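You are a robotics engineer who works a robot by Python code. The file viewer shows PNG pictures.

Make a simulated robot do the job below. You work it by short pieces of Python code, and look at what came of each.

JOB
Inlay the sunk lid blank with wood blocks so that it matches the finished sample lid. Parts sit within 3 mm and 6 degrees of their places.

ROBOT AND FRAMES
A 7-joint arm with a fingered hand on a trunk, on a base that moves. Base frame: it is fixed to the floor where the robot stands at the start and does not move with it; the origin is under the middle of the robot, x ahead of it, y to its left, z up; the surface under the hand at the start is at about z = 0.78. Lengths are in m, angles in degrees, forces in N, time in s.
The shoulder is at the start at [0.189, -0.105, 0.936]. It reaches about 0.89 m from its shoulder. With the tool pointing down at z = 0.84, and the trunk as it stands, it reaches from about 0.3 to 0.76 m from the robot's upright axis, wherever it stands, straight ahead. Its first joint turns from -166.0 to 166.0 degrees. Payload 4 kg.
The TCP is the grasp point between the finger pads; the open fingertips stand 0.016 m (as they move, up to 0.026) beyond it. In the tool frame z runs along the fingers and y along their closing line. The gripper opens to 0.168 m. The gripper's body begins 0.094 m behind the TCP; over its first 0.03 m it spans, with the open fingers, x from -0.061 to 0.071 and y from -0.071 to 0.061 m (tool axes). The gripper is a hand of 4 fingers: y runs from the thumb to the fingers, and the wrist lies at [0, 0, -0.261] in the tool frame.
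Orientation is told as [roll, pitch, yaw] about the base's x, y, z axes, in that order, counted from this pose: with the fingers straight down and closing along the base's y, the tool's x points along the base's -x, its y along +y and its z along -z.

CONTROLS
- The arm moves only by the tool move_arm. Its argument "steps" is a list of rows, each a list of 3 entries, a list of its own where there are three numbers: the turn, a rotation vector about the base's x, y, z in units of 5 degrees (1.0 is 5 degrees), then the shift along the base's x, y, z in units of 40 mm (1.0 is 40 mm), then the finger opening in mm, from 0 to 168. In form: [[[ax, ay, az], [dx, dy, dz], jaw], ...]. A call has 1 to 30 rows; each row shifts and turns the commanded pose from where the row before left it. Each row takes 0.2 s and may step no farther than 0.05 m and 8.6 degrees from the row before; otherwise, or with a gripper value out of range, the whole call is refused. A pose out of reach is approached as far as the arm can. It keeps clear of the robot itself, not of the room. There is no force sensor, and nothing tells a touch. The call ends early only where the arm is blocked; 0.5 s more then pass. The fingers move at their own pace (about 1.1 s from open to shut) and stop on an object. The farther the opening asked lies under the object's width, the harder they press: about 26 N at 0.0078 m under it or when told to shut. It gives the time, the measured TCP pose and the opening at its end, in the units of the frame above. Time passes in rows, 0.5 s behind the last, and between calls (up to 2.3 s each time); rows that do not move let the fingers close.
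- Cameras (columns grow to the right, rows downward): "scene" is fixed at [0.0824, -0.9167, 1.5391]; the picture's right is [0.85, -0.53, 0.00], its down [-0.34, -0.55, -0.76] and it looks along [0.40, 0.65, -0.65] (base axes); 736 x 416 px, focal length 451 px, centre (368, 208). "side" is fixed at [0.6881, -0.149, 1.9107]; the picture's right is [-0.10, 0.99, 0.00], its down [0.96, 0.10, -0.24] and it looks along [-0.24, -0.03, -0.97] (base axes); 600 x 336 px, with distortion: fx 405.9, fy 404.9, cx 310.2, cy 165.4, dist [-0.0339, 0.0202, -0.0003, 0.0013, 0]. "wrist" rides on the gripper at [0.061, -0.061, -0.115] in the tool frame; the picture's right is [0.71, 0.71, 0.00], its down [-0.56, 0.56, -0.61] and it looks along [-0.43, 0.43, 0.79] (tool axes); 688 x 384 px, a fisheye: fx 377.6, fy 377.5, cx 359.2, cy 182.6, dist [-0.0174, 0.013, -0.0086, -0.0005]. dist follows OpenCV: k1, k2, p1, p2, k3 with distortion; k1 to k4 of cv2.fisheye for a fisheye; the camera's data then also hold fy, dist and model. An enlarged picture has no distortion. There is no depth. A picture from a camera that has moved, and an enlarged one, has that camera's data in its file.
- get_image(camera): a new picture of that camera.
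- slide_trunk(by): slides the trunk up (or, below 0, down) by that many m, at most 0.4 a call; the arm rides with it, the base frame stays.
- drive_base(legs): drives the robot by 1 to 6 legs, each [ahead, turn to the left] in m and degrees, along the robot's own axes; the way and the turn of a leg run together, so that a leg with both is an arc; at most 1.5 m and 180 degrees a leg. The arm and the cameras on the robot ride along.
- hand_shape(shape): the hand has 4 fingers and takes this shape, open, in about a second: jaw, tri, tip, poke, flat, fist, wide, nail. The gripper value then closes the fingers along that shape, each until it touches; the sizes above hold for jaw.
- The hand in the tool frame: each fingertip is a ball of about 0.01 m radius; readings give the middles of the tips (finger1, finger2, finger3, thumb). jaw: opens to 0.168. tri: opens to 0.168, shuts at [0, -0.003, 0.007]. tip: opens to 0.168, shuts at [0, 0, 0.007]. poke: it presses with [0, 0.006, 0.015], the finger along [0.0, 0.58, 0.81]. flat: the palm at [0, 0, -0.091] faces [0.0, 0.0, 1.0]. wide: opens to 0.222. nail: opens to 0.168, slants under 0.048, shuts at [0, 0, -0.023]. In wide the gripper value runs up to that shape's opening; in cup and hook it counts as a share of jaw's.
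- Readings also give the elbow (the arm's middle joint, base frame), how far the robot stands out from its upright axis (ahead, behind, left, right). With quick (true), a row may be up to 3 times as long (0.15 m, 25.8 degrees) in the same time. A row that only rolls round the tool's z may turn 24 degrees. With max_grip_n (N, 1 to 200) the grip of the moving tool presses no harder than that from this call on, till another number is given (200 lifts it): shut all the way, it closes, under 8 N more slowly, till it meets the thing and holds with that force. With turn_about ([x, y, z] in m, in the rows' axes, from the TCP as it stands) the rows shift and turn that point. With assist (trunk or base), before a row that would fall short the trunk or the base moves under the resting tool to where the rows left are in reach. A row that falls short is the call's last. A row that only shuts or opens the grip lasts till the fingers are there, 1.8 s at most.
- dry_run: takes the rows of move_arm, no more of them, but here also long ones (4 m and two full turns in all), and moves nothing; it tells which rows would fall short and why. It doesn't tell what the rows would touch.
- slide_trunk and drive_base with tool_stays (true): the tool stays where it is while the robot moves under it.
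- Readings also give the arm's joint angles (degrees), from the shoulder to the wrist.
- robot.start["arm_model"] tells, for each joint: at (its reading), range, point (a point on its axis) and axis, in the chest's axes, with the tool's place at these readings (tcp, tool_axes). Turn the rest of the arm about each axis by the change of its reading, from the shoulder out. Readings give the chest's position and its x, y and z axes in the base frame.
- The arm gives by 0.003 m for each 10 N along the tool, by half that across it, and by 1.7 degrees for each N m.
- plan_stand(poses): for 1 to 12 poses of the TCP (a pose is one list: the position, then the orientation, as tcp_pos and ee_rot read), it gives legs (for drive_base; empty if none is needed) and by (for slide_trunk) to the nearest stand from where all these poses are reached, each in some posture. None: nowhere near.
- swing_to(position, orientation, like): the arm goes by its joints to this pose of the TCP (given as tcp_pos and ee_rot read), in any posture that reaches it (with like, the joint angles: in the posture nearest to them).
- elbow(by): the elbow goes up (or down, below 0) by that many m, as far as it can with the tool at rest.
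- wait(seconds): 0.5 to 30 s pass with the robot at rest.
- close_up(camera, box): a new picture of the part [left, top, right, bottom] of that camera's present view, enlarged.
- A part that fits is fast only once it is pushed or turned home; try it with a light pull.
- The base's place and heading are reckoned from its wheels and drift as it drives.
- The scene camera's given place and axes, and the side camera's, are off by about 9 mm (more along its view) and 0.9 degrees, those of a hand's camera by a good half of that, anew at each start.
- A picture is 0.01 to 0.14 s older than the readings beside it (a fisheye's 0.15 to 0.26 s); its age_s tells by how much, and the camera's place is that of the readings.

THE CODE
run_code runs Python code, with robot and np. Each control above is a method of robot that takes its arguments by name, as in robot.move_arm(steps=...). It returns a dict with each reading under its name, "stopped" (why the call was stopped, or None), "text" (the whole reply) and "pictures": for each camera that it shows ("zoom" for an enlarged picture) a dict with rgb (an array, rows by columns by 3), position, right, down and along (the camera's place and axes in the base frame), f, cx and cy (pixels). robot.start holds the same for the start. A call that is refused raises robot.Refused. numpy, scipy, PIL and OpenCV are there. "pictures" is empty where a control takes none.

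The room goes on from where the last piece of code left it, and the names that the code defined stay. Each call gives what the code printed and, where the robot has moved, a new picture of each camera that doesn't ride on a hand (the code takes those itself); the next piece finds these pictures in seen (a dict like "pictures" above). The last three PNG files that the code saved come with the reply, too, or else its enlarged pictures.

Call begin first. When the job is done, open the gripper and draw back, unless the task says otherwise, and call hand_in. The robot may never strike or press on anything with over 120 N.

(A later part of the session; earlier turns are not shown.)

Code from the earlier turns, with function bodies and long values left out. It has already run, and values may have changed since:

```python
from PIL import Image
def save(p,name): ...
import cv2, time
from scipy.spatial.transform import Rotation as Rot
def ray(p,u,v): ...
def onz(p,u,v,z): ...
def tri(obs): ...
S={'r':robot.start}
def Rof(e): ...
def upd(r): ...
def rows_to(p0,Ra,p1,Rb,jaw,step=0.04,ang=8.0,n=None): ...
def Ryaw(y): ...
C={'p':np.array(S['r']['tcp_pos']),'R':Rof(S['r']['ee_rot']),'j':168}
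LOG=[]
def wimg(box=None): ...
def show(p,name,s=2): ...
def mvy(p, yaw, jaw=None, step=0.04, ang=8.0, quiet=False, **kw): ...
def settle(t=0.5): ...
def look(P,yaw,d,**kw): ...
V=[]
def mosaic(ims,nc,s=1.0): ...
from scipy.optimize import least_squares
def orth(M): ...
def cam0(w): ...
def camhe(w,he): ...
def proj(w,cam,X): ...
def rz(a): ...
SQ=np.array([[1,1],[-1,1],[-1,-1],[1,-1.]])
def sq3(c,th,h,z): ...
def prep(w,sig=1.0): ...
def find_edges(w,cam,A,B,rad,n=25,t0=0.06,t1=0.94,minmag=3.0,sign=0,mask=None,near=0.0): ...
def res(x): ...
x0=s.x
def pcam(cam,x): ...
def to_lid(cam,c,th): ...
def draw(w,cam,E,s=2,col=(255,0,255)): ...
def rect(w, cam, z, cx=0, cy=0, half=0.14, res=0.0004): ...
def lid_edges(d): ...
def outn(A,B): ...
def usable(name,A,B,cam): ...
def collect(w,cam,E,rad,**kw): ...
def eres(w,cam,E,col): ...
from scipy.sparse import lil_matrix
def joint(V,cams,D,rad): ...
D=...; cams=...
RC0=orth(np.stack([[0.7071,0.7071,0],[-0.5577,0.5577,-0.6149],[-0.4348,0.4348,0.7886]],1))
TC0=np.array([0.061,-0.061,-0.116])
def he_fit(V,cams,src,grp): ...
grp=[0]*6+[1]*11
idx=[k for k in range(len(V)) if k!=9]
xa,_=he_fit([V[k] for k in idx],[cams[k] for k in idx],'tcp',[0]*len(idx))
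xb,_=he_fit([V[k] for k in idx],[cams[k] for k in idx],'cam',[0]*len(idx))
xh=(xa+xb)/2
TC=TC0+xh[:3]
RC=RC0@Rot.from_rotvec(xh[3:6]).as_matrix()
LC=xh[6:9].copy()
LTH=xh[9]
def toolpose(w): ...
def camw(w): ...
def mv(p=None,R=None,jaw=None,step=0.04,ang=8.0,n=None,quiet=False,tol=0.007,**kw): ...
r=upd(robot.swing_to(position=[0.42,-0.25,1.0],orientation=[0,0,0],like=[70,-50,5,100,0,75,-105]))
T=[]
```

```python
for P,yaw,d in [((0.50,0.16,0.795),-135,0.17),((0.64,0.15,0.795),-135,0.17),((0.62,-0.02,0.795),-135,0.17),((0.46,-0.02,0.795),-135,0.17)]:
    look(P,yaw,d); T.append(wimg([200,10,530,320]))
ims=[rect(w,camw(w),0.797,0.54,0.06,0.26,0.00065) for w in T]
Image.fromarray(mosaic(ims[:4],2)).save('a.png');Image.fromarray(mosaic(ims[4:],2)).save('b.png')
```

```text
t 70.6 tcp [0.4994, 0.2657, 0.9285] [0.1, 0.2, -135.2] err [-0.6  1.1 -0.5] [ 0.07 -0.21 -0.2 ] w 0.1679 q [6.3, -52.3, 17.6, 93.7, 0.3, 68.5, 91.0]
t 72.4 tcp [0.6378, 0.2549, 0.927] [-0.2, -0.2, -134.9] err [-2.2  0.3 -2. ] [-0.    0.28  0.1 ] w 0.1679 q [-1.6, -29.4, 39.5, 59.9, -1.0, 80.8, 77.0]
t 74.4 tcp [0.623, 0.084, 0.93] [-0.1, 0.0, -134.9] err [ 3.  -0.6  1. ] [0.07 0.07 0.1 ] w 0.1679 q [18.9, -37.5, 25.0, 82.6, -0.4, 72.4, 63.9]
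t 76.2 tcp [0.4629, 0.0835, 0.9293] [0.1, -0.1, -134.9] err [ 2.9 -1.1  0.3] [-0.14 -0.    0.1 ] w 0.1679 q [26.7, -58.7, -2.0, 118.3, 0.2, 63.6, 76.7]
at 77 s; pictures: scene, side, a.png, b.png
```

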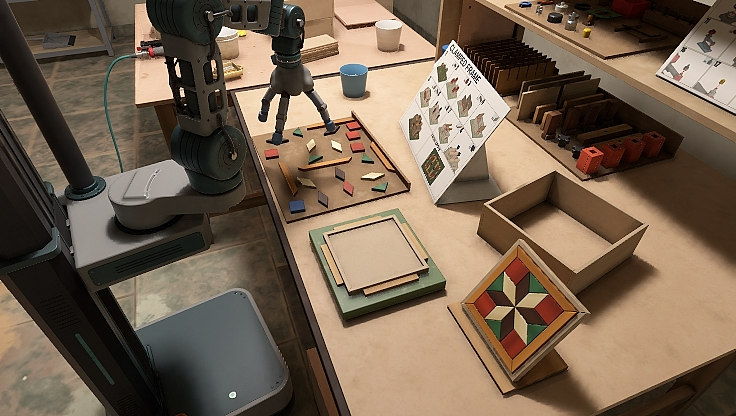

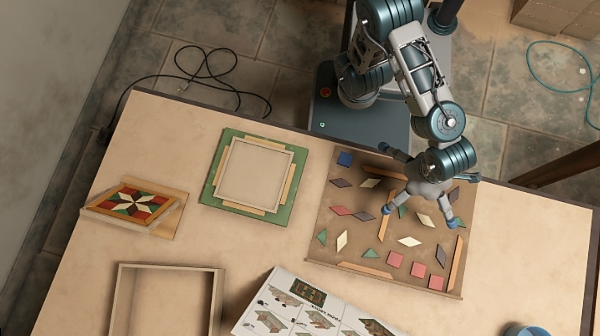

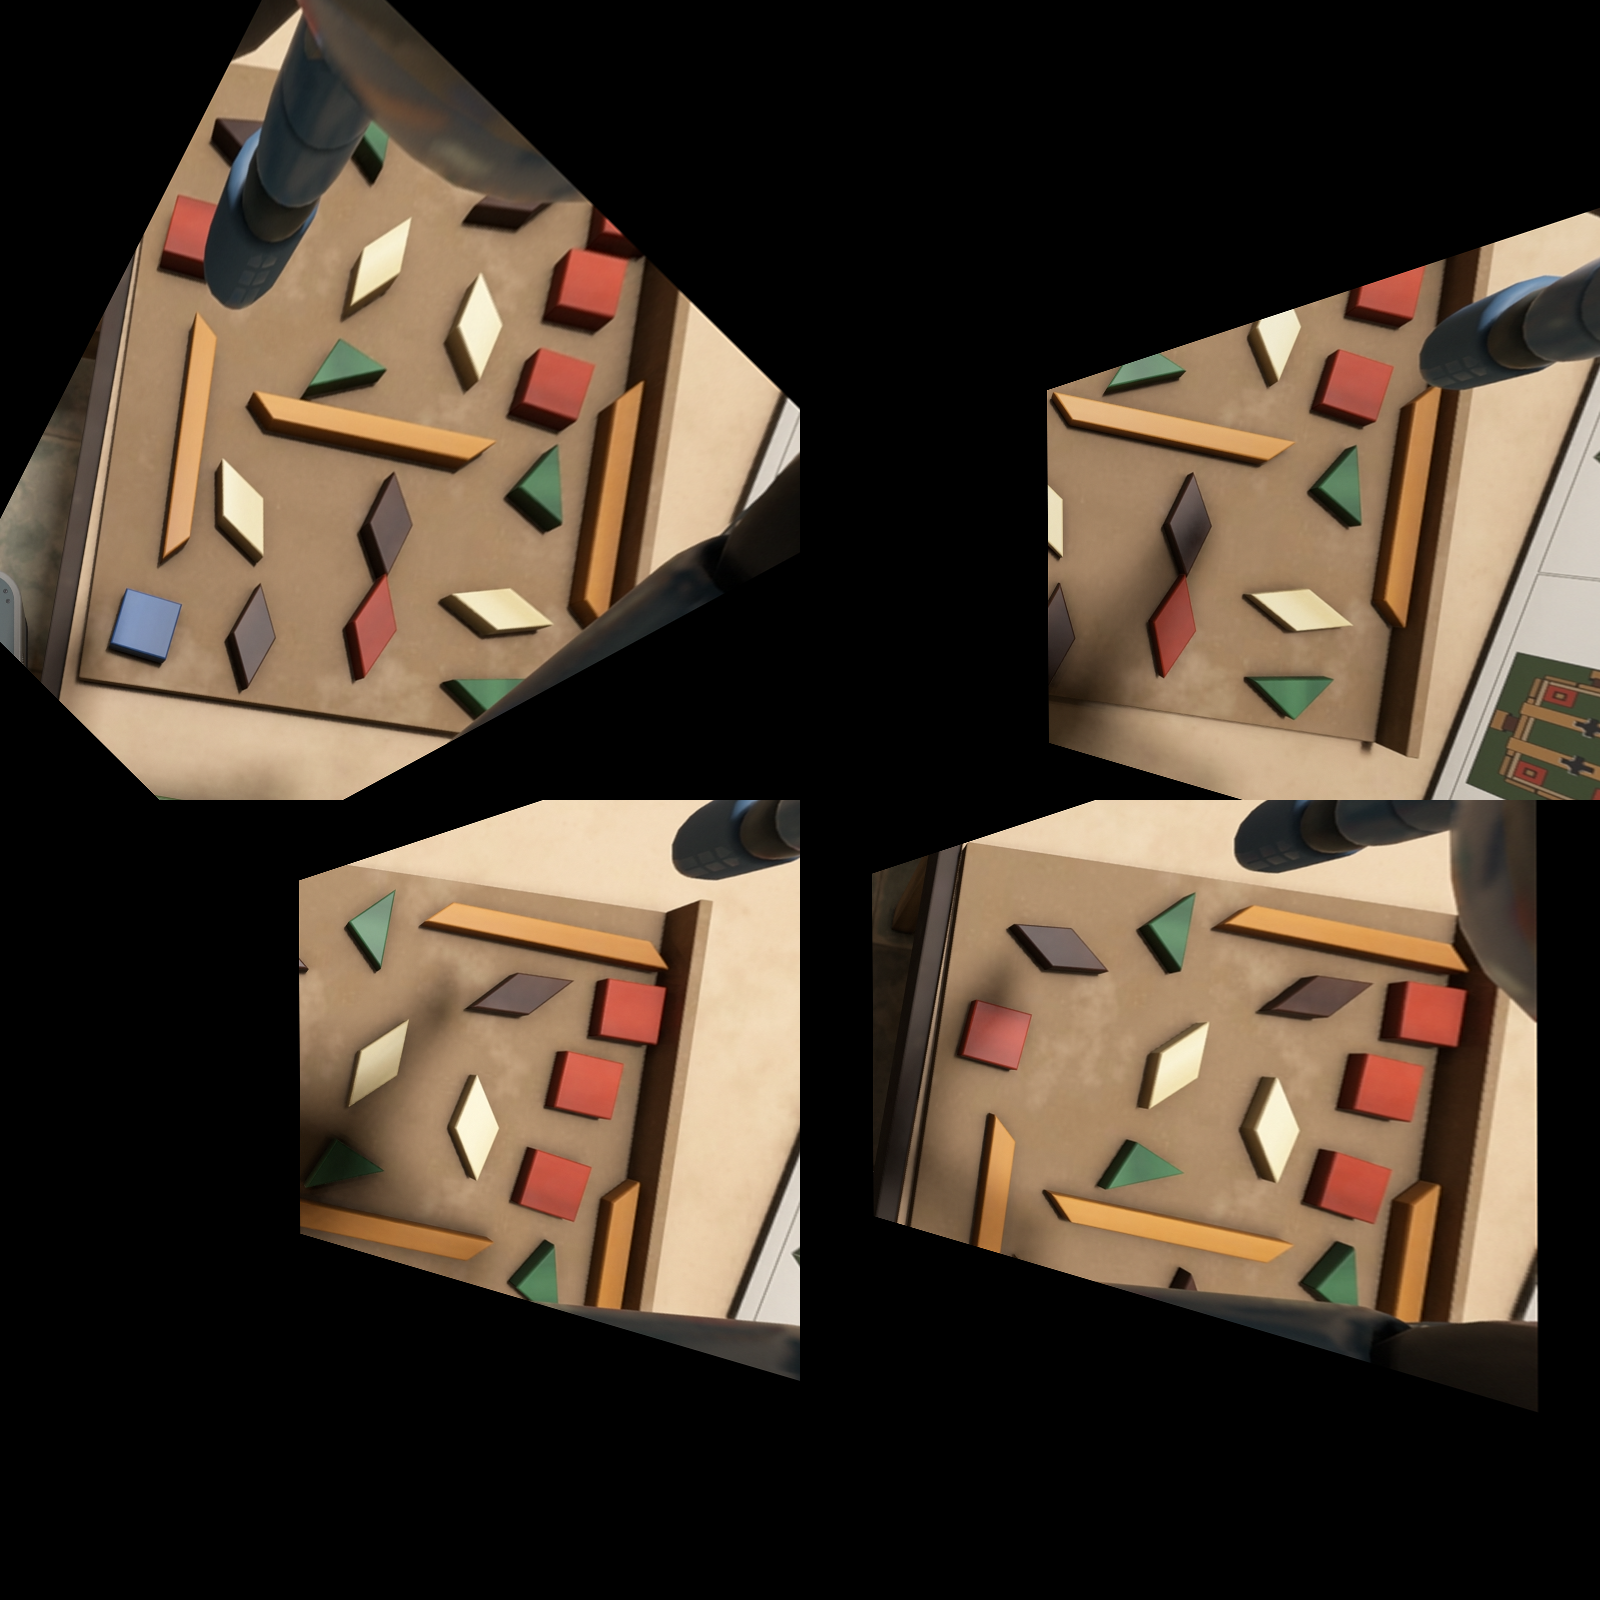

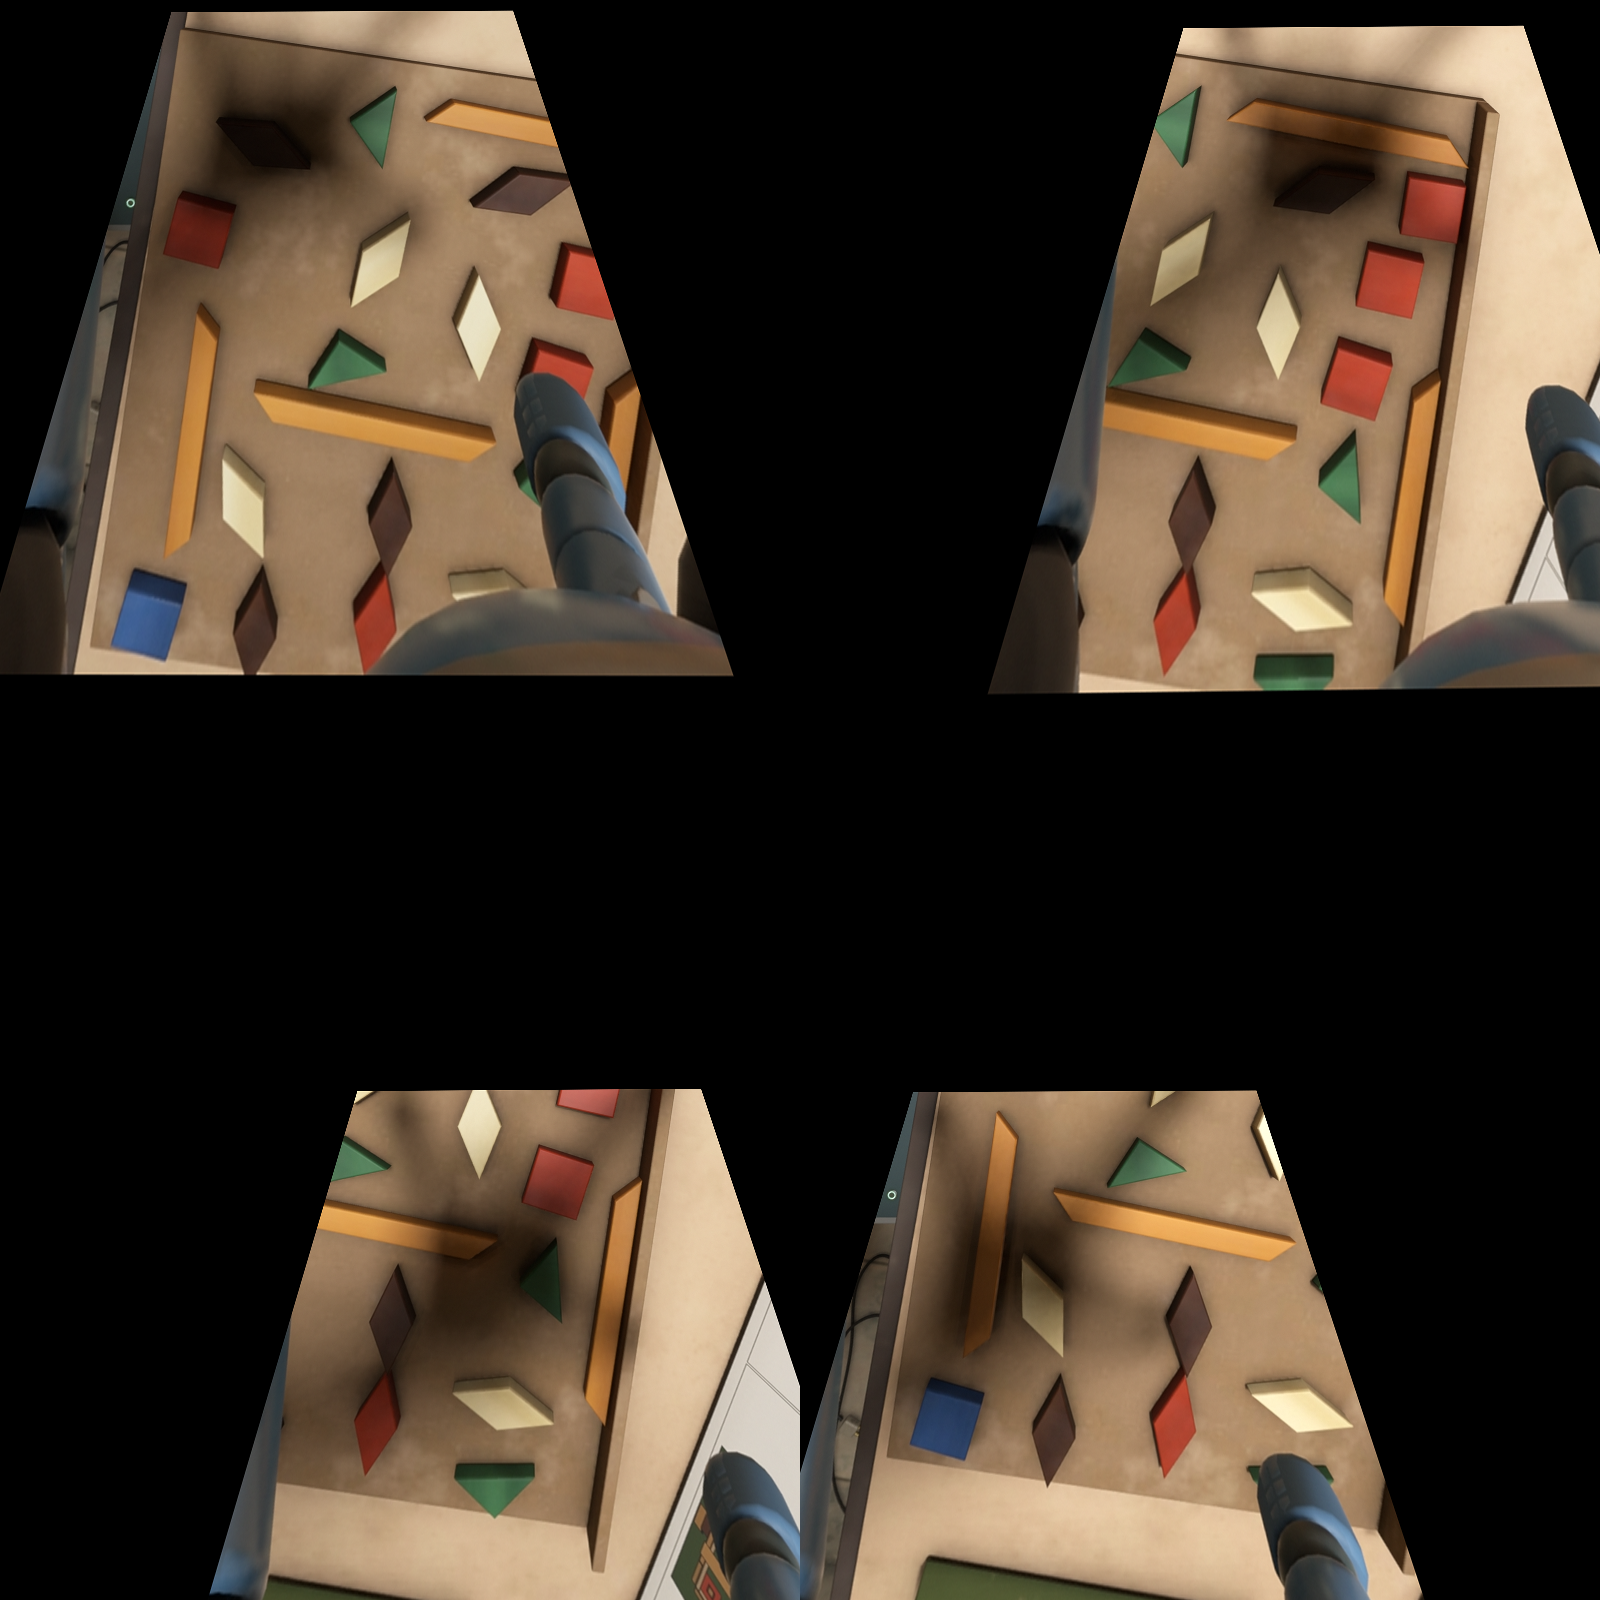

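```python
def px(u,v): return np.array([0.54+(u-400)*0.00065,0.06-(v-400)*0.00065])
DIM={'sq':0.037,'rh':0.037,'tr':0.037,'L':0.160,'W':0.015,'h':0.010}
c22,s22=np.cos(np.pi/8),np.sin(np.pi/8)
def poly(kind,dim=None):
    d=dim or DIM
    if kind=='sq': return SQ*d['sq']/2
    if kind=='rh': a=d['rh']; return np.array([[a*c22,0],[0,a*s22],[-a*c22,0],[0,-a*s22]])   # long diagonal along x
    if kind=='tr': h=d['tr']/np.sqrt(2); return np.array([[h,-h/3],[0,2*h/3],[-h,-h/3]])       # apex toward +y
    if kind=='st': L,W=d['L']/2,d['W']; return np.array([[L,-W/2],[L-W,W/2],[-L+W,W/2],[-L,-W/2]]) # short side toward +y
def ang(v): return np.degrees(np.arctan2(v[1],v[0]))
def wrap(a,m=360): return (a+m/2)%m-m/2
PC={}
def addst(n,a,b,c):
    a,b,c=px(*a),px(*b),px(*c); th=ang(b-a); nr=rz(th)[:2,1]
    if (c-a)@nr<0: th+=180; nr=-nr
    PC[n]=['st',np.r_[(a+b)/2+nr*0.0075,wrap(th)]]
addst('A',(198,313),(165,562),(216,336));addst('B',(256,392),(495,441),(272,420));addst('Cs',(643,381),(605,626),(618,402));addst('Ds',(426,120),(668,167),(454,104))
for n,c,t in [('S1',(198,235),-15),('S2',(558,387),-17),('S3',(590,289),-12),('S4',(633,213),-7),('blue',(147,624),-16)]: PC[n]=['sq',np.r_[px(*c),t]]
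for n,a,b,c in [('T1',(340,338),(309,388),(386,370)),('T2',(519,487),(557,446),(562,524)),('T3',(494,717),(455,678),(533,679)),('T4',(351,124),(396,91),(382,168))]:
    a,b,c=px(*a),px(*b),px(*c); PC[n]=['tr',np.r_[(a+b+c)/3,wrap(ang(a-(b+c)/2)-90)]]
for n,a,b in [('C1',(222,460),(263,558)),('C2',(411,218),(351,306)),('C3',(481,274),(479,380)),('C4',(454,596),(552,624)),('D1',(261,586),(248,688)),('D2',(395,473),(386,578)),('D3',(216,125),(308,168)),('D4',(472,208),(574,182)),('redr',(386,574),(364,677))]:
    a,b=px(*a),px(*b); PC[n]=['rh',np.r_[(a+b)/2,wrap(ang(b-a),180)]]
def verts(kind,pose,z,dim=None):
    P=poly(kind,dim); return np.c_[P,np.full(len(P),z)]@rz(pose[2]).T+np.array([pose[0],pose[1],0])
def pedges(kind,pose,z,dim=None,bottom=False):
    X=verts(kind,pose,z,dim); n=len(X); E=[('top',X[j],X[(j+1)%n]) for j in range(n)]
    if bottom:
        X=X-np.array([0,0,(dim or DIM)['h']]); E+=[('bot',X[j],X[(j+1)%n]) for j in range(n)]
    return E
# mask of the open hand in the survey zoom box
def handmask_open(w):
    m=np.ones((688,688),np.uint8)
    for P in ([(0,330),(65,600),(100,688),(0,688)],[(525,490),(645,490),(688,688),(525,688)],[(340,688),(430,635),(688,635),(688,688)]): cv2.fillPoly(m,[np.array(P)],0)
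    return m>0
def gn(f,x,its=6,sc=0.6,nrob=None,eps=1e-6):
    for it in range(its):
        r=f(x); J=np.stack([(f(x+eps*e)-r)/eps for e in np.eye(len(x))],1)
        wt=1/(1+(r/sc)**2)
        if nrob is not None: wt[nrob:]=1
        H=J.T@(J*wt[:,None]); x=x-np.linalg.solve(H+1e-9*np.eye(len(x)),J.T@(wt*r))
    return x,f(x),H
def usable(name,A,B,cam):
    n=outn(A,B); v=cam[0]-(A+B)/2; side=v@n/v[2]
    if name=='floor': return side<-0.45
    if name=='in': return side<-0.35
    if name in('cleat',): return side<-0.05 and side>-1.0
    if name in('board',): return side<-0.05 and side>-1.2
    if name=='out': return side<-0.05 or side>0.3
    if name=='cend': return side<-0.05
    if name=='top': return side<-0.03 or side>0.3
    if name=='bot': return side>0.6
    return True
ZT=0.797
tc=[camw(w) for w in T]; names=list(PC)
def tray_E(x,dim,z): 
    E=[]
    for i,n in enumerate(names): E+=pedges(PC[n][0],x[3*i:3*i+3],z,dim,True)
    return E
keys=list(DIM)
xp=np.concatenate([PC[n][1] for n in names]); xc=np.zeros(6*len(T)); xd=np.r_[[DIM[k] for k in keys],ZT]
t0=time.time()
for rad in (7,5,3):
    dim=dict(zip(keys,xd)); E=tray_E(xp,dim,xd[-1])
    cols=[collect(w,pcam(c,xc[6*k:6*k+6]),E,rad,mask=handmask_open(w),t0=0.12,t1=0.88) for k,(w,c) in enumerate(zip(T,tc))]
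    # vectorised
    Ei=np.concatenate([np.full(len(e[1]),e[0]) for c in cols for e in c]); Vi=np.concatenate([np.full(len(e[1]),k) for k,c in enumerate(cols) for e in c]); UV=np.concatenate([e[2] for c in cols for e in c])
    def f(x):
        E=tray_E(x[:66],dict(zip(keys,x[66:72])),x[72]); A=np.array([e[1] for e in E]);B=np.array([e[2] for e in E]); r=np.zeros(len(Ei))
        for k,(w,c) in enumerate(zip(T,tc)):
            cam=pcam(c,x[73+6*k:79+6*k]); m=Vi==k; a=proj(w,cam,A[Ei[m]]);b=proj(w,cam,B[Ei[m]]); d=b-a; d/=np.linalg.norm(d,axis=1)[:,None]; q=UV[m]-a
            r[m]=-q[:,0]*d[:,1]+q[:,1]*d[:,0]
        return np.r_[r,(x[73:].reshape(-1,6)/[.0005,.0005,.0005,.0015,.0015,.0015]).ravel()*1.5]
    x,r,H=gn(f,np.r_[xp,xd,xc],its=5,sc=rad/5,nrob=len(Ei)); xp,xd,xc=x[:66],x[66:73],x[73:]
    print(rad,keys,(xd*1000).round(2),np.median(abs(r[:len(Ei)])),time.time()-t0)
for i,n in enumerate(names): PC[n][1]=xp[3*i:3*i+3].copy(); print(n,PC[n][1].round(4))
print((xc.reshape(-1,6)*1000).round(1))
dim=dict(zip(keys,xd)); E=tray_E(xp,dim,xd[-1])
Image.fromarray(mosaic([draw(T[k],pcam(tc[k],xc[6*k:6*k+6]),[e for e in E if e[0]=='top' or usable(*e,tc[k])],1.2) for k in (1,2,5,7)],2)).save('a.png')
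```

```text
7 ['sq', 'rh', 'tr', 'L', 'W', 'h'] [ 37.22  36.97  36.46 160.45  15.1    9.54 797.19] 0.31964622032848666 6.886427164077759
5 ['sq', 'rh', 'tr', 'L', 'W', 'h'] [ 37.25  36.96  36.52 160.46  15.1    9.41 797.32] 0.26974466946014175 13.78602910041809
3 ['sq', 'rh', 'tr', 'L', 'W', 'h'] [ 37.29  36.97  36.52 160.48  15.12   9.28 797.34] 0.23521471976917363 19.792112827301025
A [  0.404    0.0353 -97.9837]
B [  0.5218   0.0412 168.2554]
Cs [ 0.6769 -0.007  81.3476]
Ds [  0.6382   0.2332 -11.322 ]
S1 [  0.4086   0.1684 -14.4432]
S2 [  0.642    0.0693 -17.9243]
S3 [  0.6639   0.1345 -13.1138]
S4 [ 0.6918  0.1826 -9.2956]
blue [  0.3742  -0.086  -15.7456]
T1 [ 0.5036  0.0818 11.8946]
T2 [ 0.6344  0.004  93.3753]
T3 [   0.6008   -0.1305 -179.5147]
T4 [ 0.5246  0.2371 79.599 ]
C1 [  0.4374  -0.0101 -67.33  ]
C2 [ 0.527   0.1489 55.7958]
C3 [ 0.5908  0.1069 89.9826]
C4 [  0.6063  -0.0765 -16.8463]
D1 [ 0.4449 -0.0935 82.7582]
D2 [ 0.5334 -0.0216 85.9928]
D3 [  0.4508   0.2254 -26.8159]
D4 [ 0.6211  0.194  14.9073]
redr [ 0.5234 -0.0873 78.2814]
[[ 0.  -0.3  0.2  0.7 -0.1 -0.2]
 [-0.  -0.2  0.2  0.1 -0.3 -0.2]
 [-0.   0.7 -0.   0.1 -0.1 -0.8]
 [ 0.6  0.3 -0.2 -0.6  1.8 -1.4]
 [ 0.2 -0.4 -0.2 -0.3 -1.6  0.4]
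 [ 0.3  0.3 -0.1 -0.4 -0.4 -0.5]
 [-0.6  0.5  0.5 -0.8 -0.4 -0.4]
 [-0.4 -0.1  0.2 -0.3  0.3 -1.4]]
at 77 s; pictures: a.png
```

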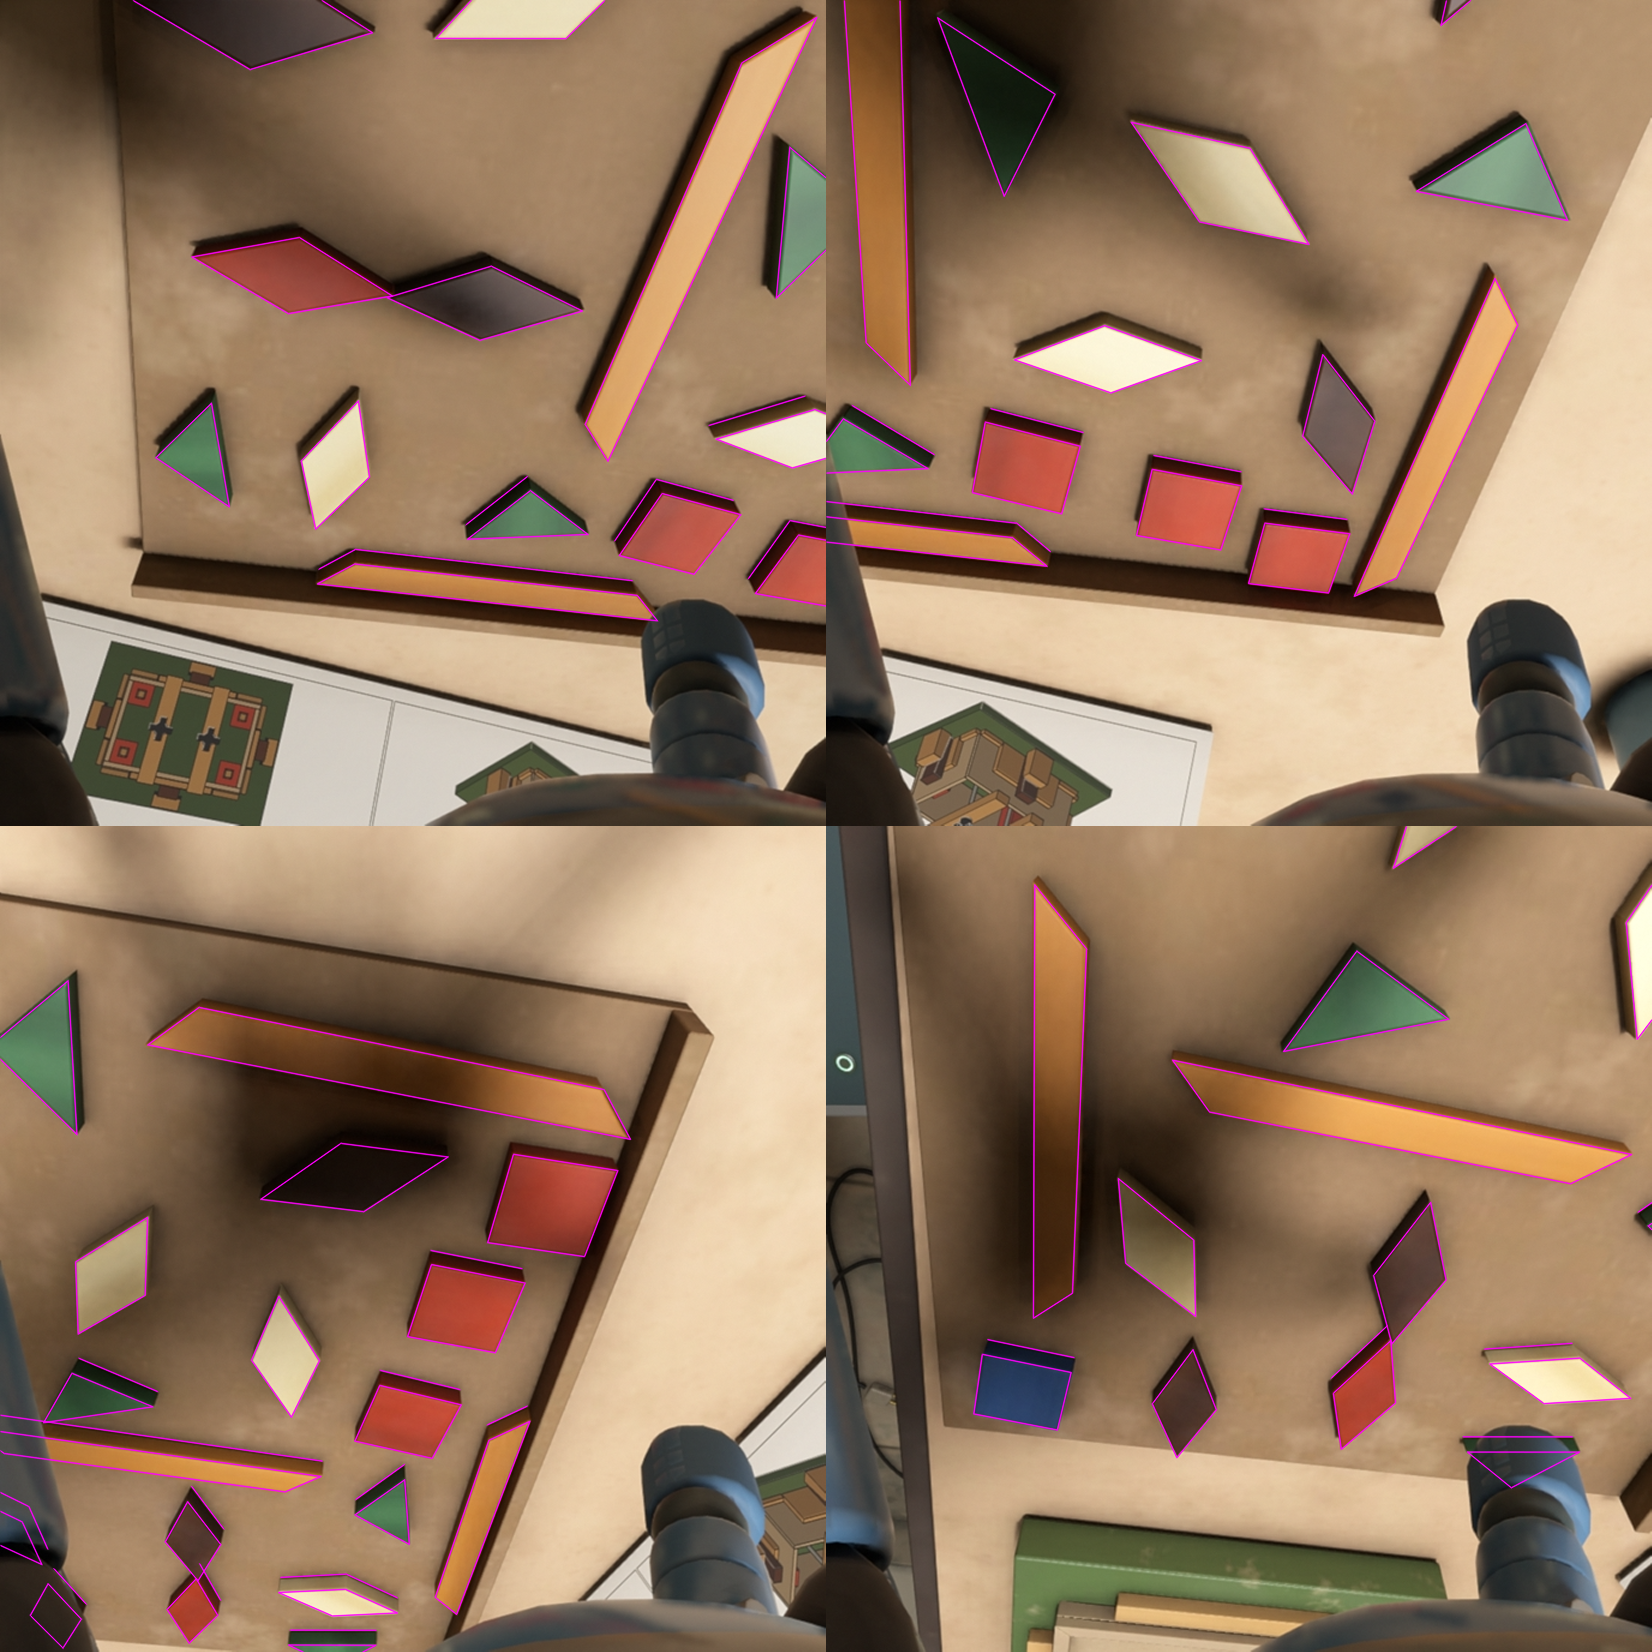

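```python
DIM.update(dict(zip(keys,xd[:6]))); ZT=xd[-1]; print(DIM,ZT)
DIM.update(sq=0.03725,rh=0.03694,tr=0.0366,L=0.1603,W=0.0152,h=0.009)
mvy([0.45,-0.1,0.93],-90)
mvy([LC[0],LC[1],0.87],-55)
BOXW=[170,0,550,380]; BOXN=[270,70,450,250]
HM={}
for j in (70,60,50,44,37,32,26,20,15,8,0):
    mv(jaw=j,n=2,quiet=True); settle()
    HM[j]=(wimg(BOXW),wimg(BOXN),S['r']['fingertips'],S['r']['gripper_width']); print(j,S['r']['gripper_width'],S['r']['fingertips'])
print({k:v for k,v in HM[37][0].items() if k in('f','cx','cy')},{k:v for k,v in HM[37][1].items() if k in('f','cx','cy')})
Image.fromarray(mosaic([HM[j][0] for j in (60,37,26,15,8,0)],3,0.75)).save('a.png')
Image.fromarray(mosaic([HM[j][1] for j in (60,37,26,15,8,0)],3,0.75)).save('b.png')
```

```text
{'sq': np.float64(0.037290489204000306), 'rh': np.float64(0.036965594780401304), 'tr': np.float64(0.03651673268275325), 'L': np.float64(0.16048370432119777), 'W': np.float64(0.015122396945083744), 'h': np.float64(0.009281400829194578)} 0.7973447449696528
t 78.4 tcp [0.4505, -0.1009, 0.9309] [-0.1, 0.1, -90.2] err [ 0.5 -0.9  0.9] [ 0.1  0.1 -0.2] w 0.1679 q [50.4, -55.7, -4.9, 121.0, -0.2, 64.0, 5.7]
t 80.3 tcp [0.4491, -0.3364, 0.868] [-0.1, 0.2, -54.9] err [-2.2 -2.1 -2. ] [0.11 0.2  0.1 ] w 0.1679 q [71.7, -43.7, 19.9, 103.3, -0.1, 57.0, -63.0]
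70 0.0694 [[0.1239, -0.0004, -0.0121], [-0.0006, 0.0436, 0.0068], [-0.1237, -0.0001, -0.0114], [-0.0009, -0.0437, 0.0064]]
60 0.0604 [[0.1235, 0.0005, -0.0134], [0.0007, 0.0391, 0.0069], [-0.1234, -0.0001, -0.0127], [-0.0006, -0.0392, 0.0061]]
50 0.0506 [[0.124, 0.0004, -0.0118], [0.0001, 0.0337, 0.0061], [-0.1245, 0.0, -0.012], [0.0, -0.0357, 0.0065]]
44 0.0432 [[0.1241, 0.0007, -0.0134], [-0.0001, 0.031, 0.0071], [-0.1232, -0.0002, -0.0133], [0.0002, -0.0311, 0.0072]]
37 0.037 [[0.1241, 0.0007, -0.0134], [-0.0003, 0.0283, 0.0064], [-0.1232, -0.0002, -0.0133], [0.0001, -0.0279, 0.007]]
32 0.0324 [[0.1238, -0.0004, -0.0128], [-0.0002, 0.0256, 0.006], [-0.1241, -0.0006, -0.013], [-0.0001, -0.025, 0.0071]]
26 0.0265 [[0.1239, -0.0002, -0.0119], [0.0006, 0.0221, 0.0055], [-0.1235, 0.0, -0.0118], [0.0, -0.0223, 0.0072]]
20 0.0197 [[0.123, -0.0003, -0.0129], [-0.0002, 0.0188, 0.0077], [-0.1241, -0.0005, -0.0129], [0.0006, -0.0193, 0.007]]
15 0.0154 [[0.123, -0.0003, -0.0129], [-0.0001, 0.0177, 0.0072], [-0.1241, -0.0005, -0.0129], [-0.0001, -0.0165, 0.0064]]
8 0.0074 [[0.1248, -0.0007, -0.0122], [0.0002, 0.0129, 0.0065], [-0.1238, 0.0001, -0.0133], [-0.0002, -0.0126, 0.0073]]
0 0.0 [[0.1038, 0.0002, 0.0016], [-0.0009, 0.007, 0.005], [-0.1034, -0.0005, 0.0019], [-0.0003, -0.0062, 0.0052]]
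{'f': 553.6, 'cx': 342.1, 'cy': 327.4} {'f': 1368.8, 'cx': 340.5, 'cy': 432.9}
at 100 s; pictures: scene, side, a.png, b.png
```

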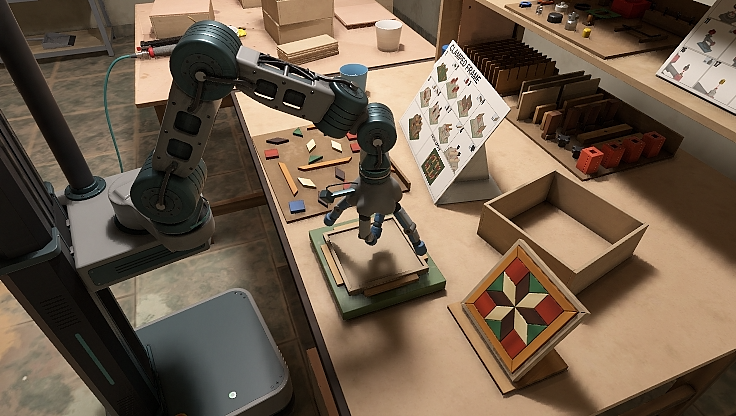

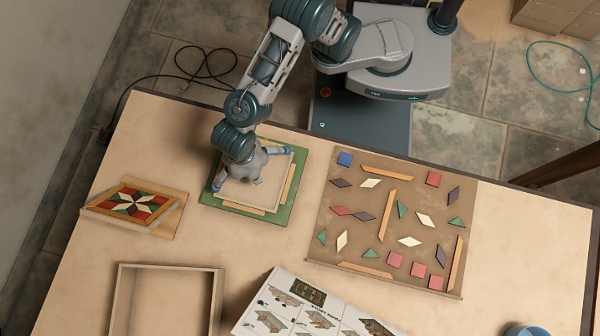

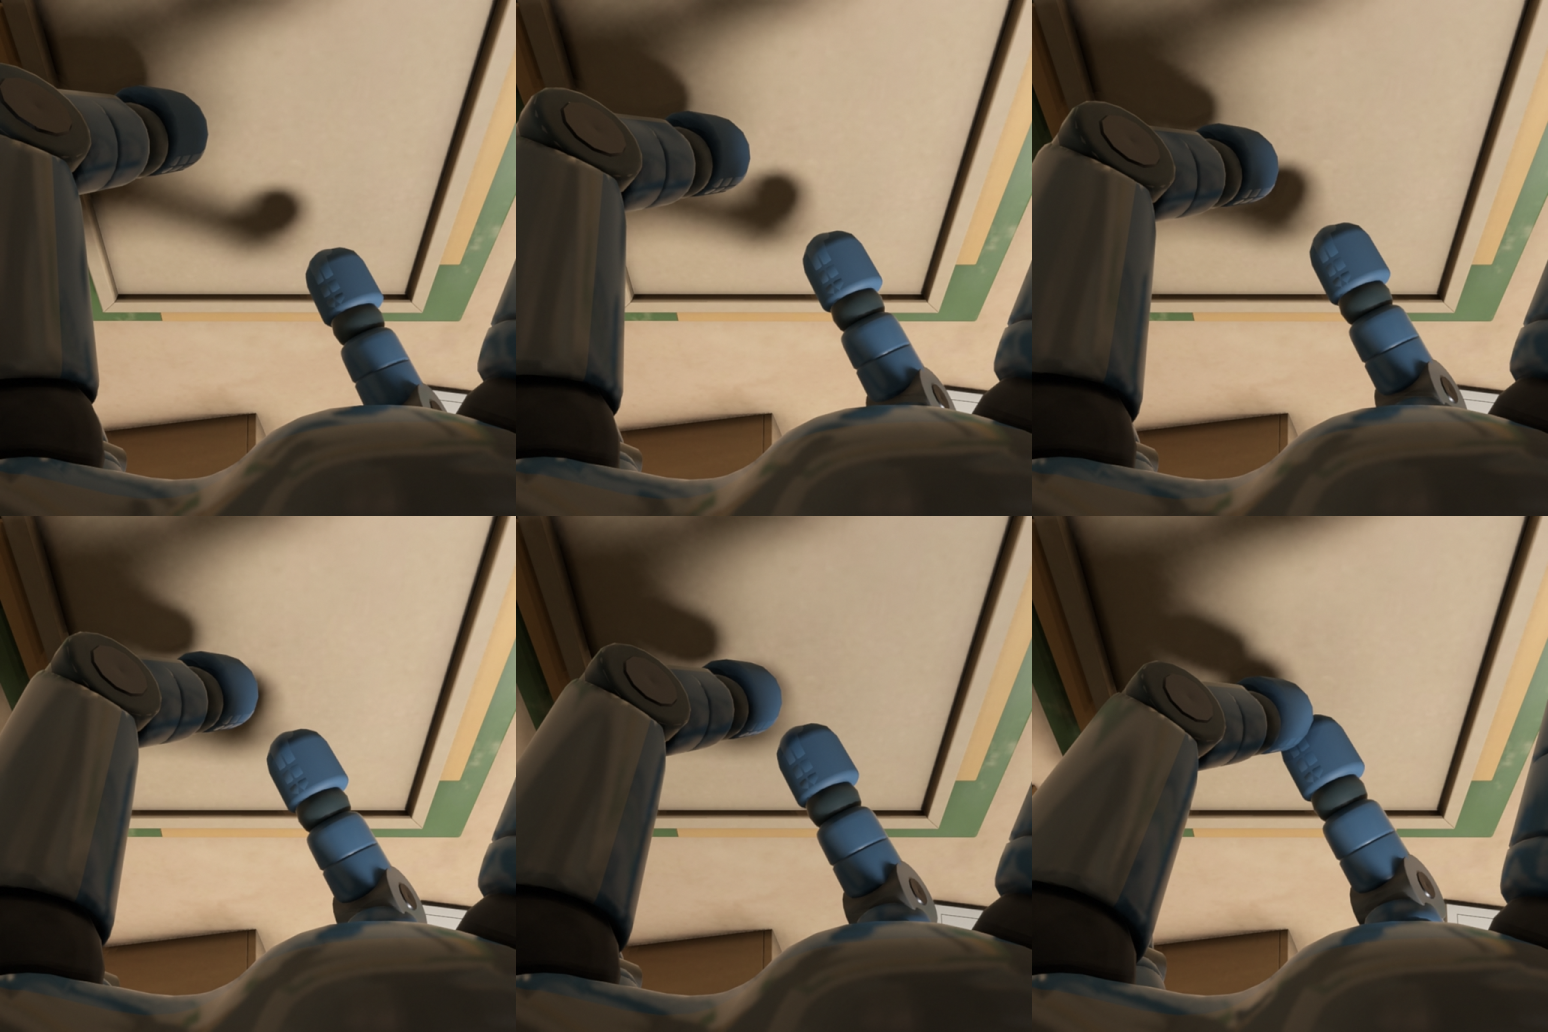

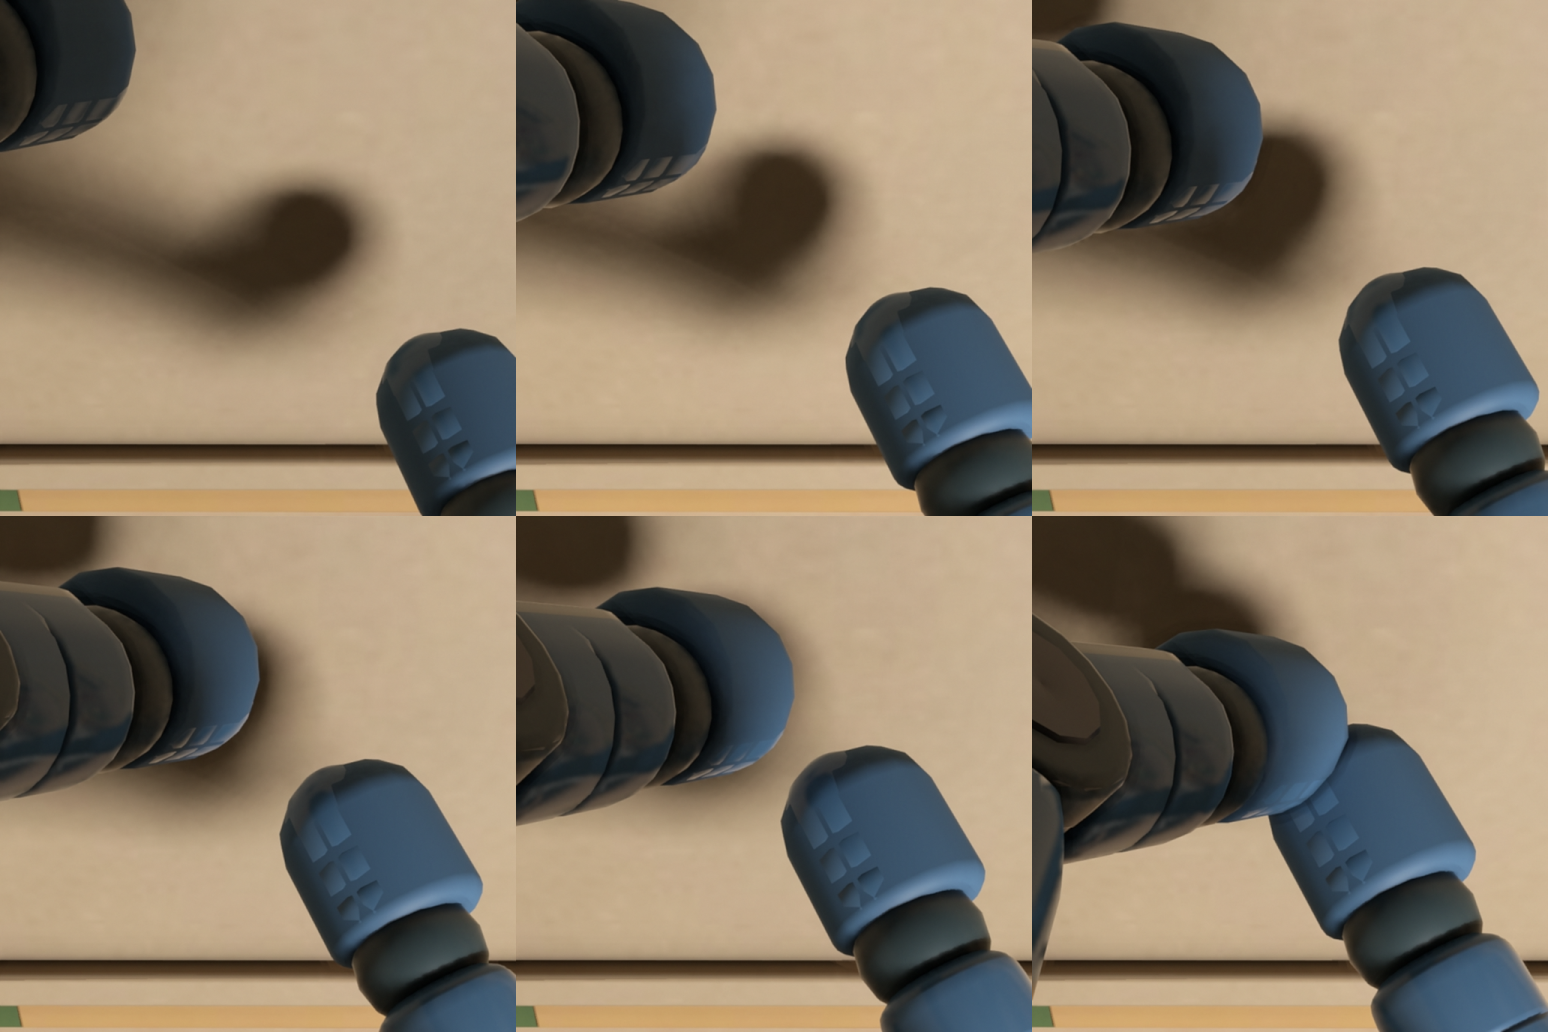

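```python
def ball_outline(w,cam,c,r,n=60):
    v=c-cam[0]; d=np.linalg.norm(v); v/=d; a=np.cross(v,[1,0,0]); a/=np.linalg.norm(a); b=np.cross(v,a)
    rr=r*np.sqrt(1-(r/d)**2); cc=c-v*r*r/d; t=np.linspace(0,2*np.pi,n)
    return proj(w,cam,cc+rr*(np.cos(t)[:,None]*a+np.sin(t)[:,None]*b))
ims=[]
for j in (44,37,26,15):
    w=HM[j][1]; im=w['rgb'].copy()
    for sg in (1,-1):
        P=ball_outline(w,(TC,RC),np.array([0,sg*(j/2000+0.0093),0.007]),0.0093)
        cv2.polylines(im,[np.round(P*16).astype(np.int32)],True,(255,255,0),1,cv2.LINE_AA,4)
    ims.append(im)
Image.fromarray(mosaic(ims,2)).save('a.png')
```

```text
at 100 s; pictures: a.png
```

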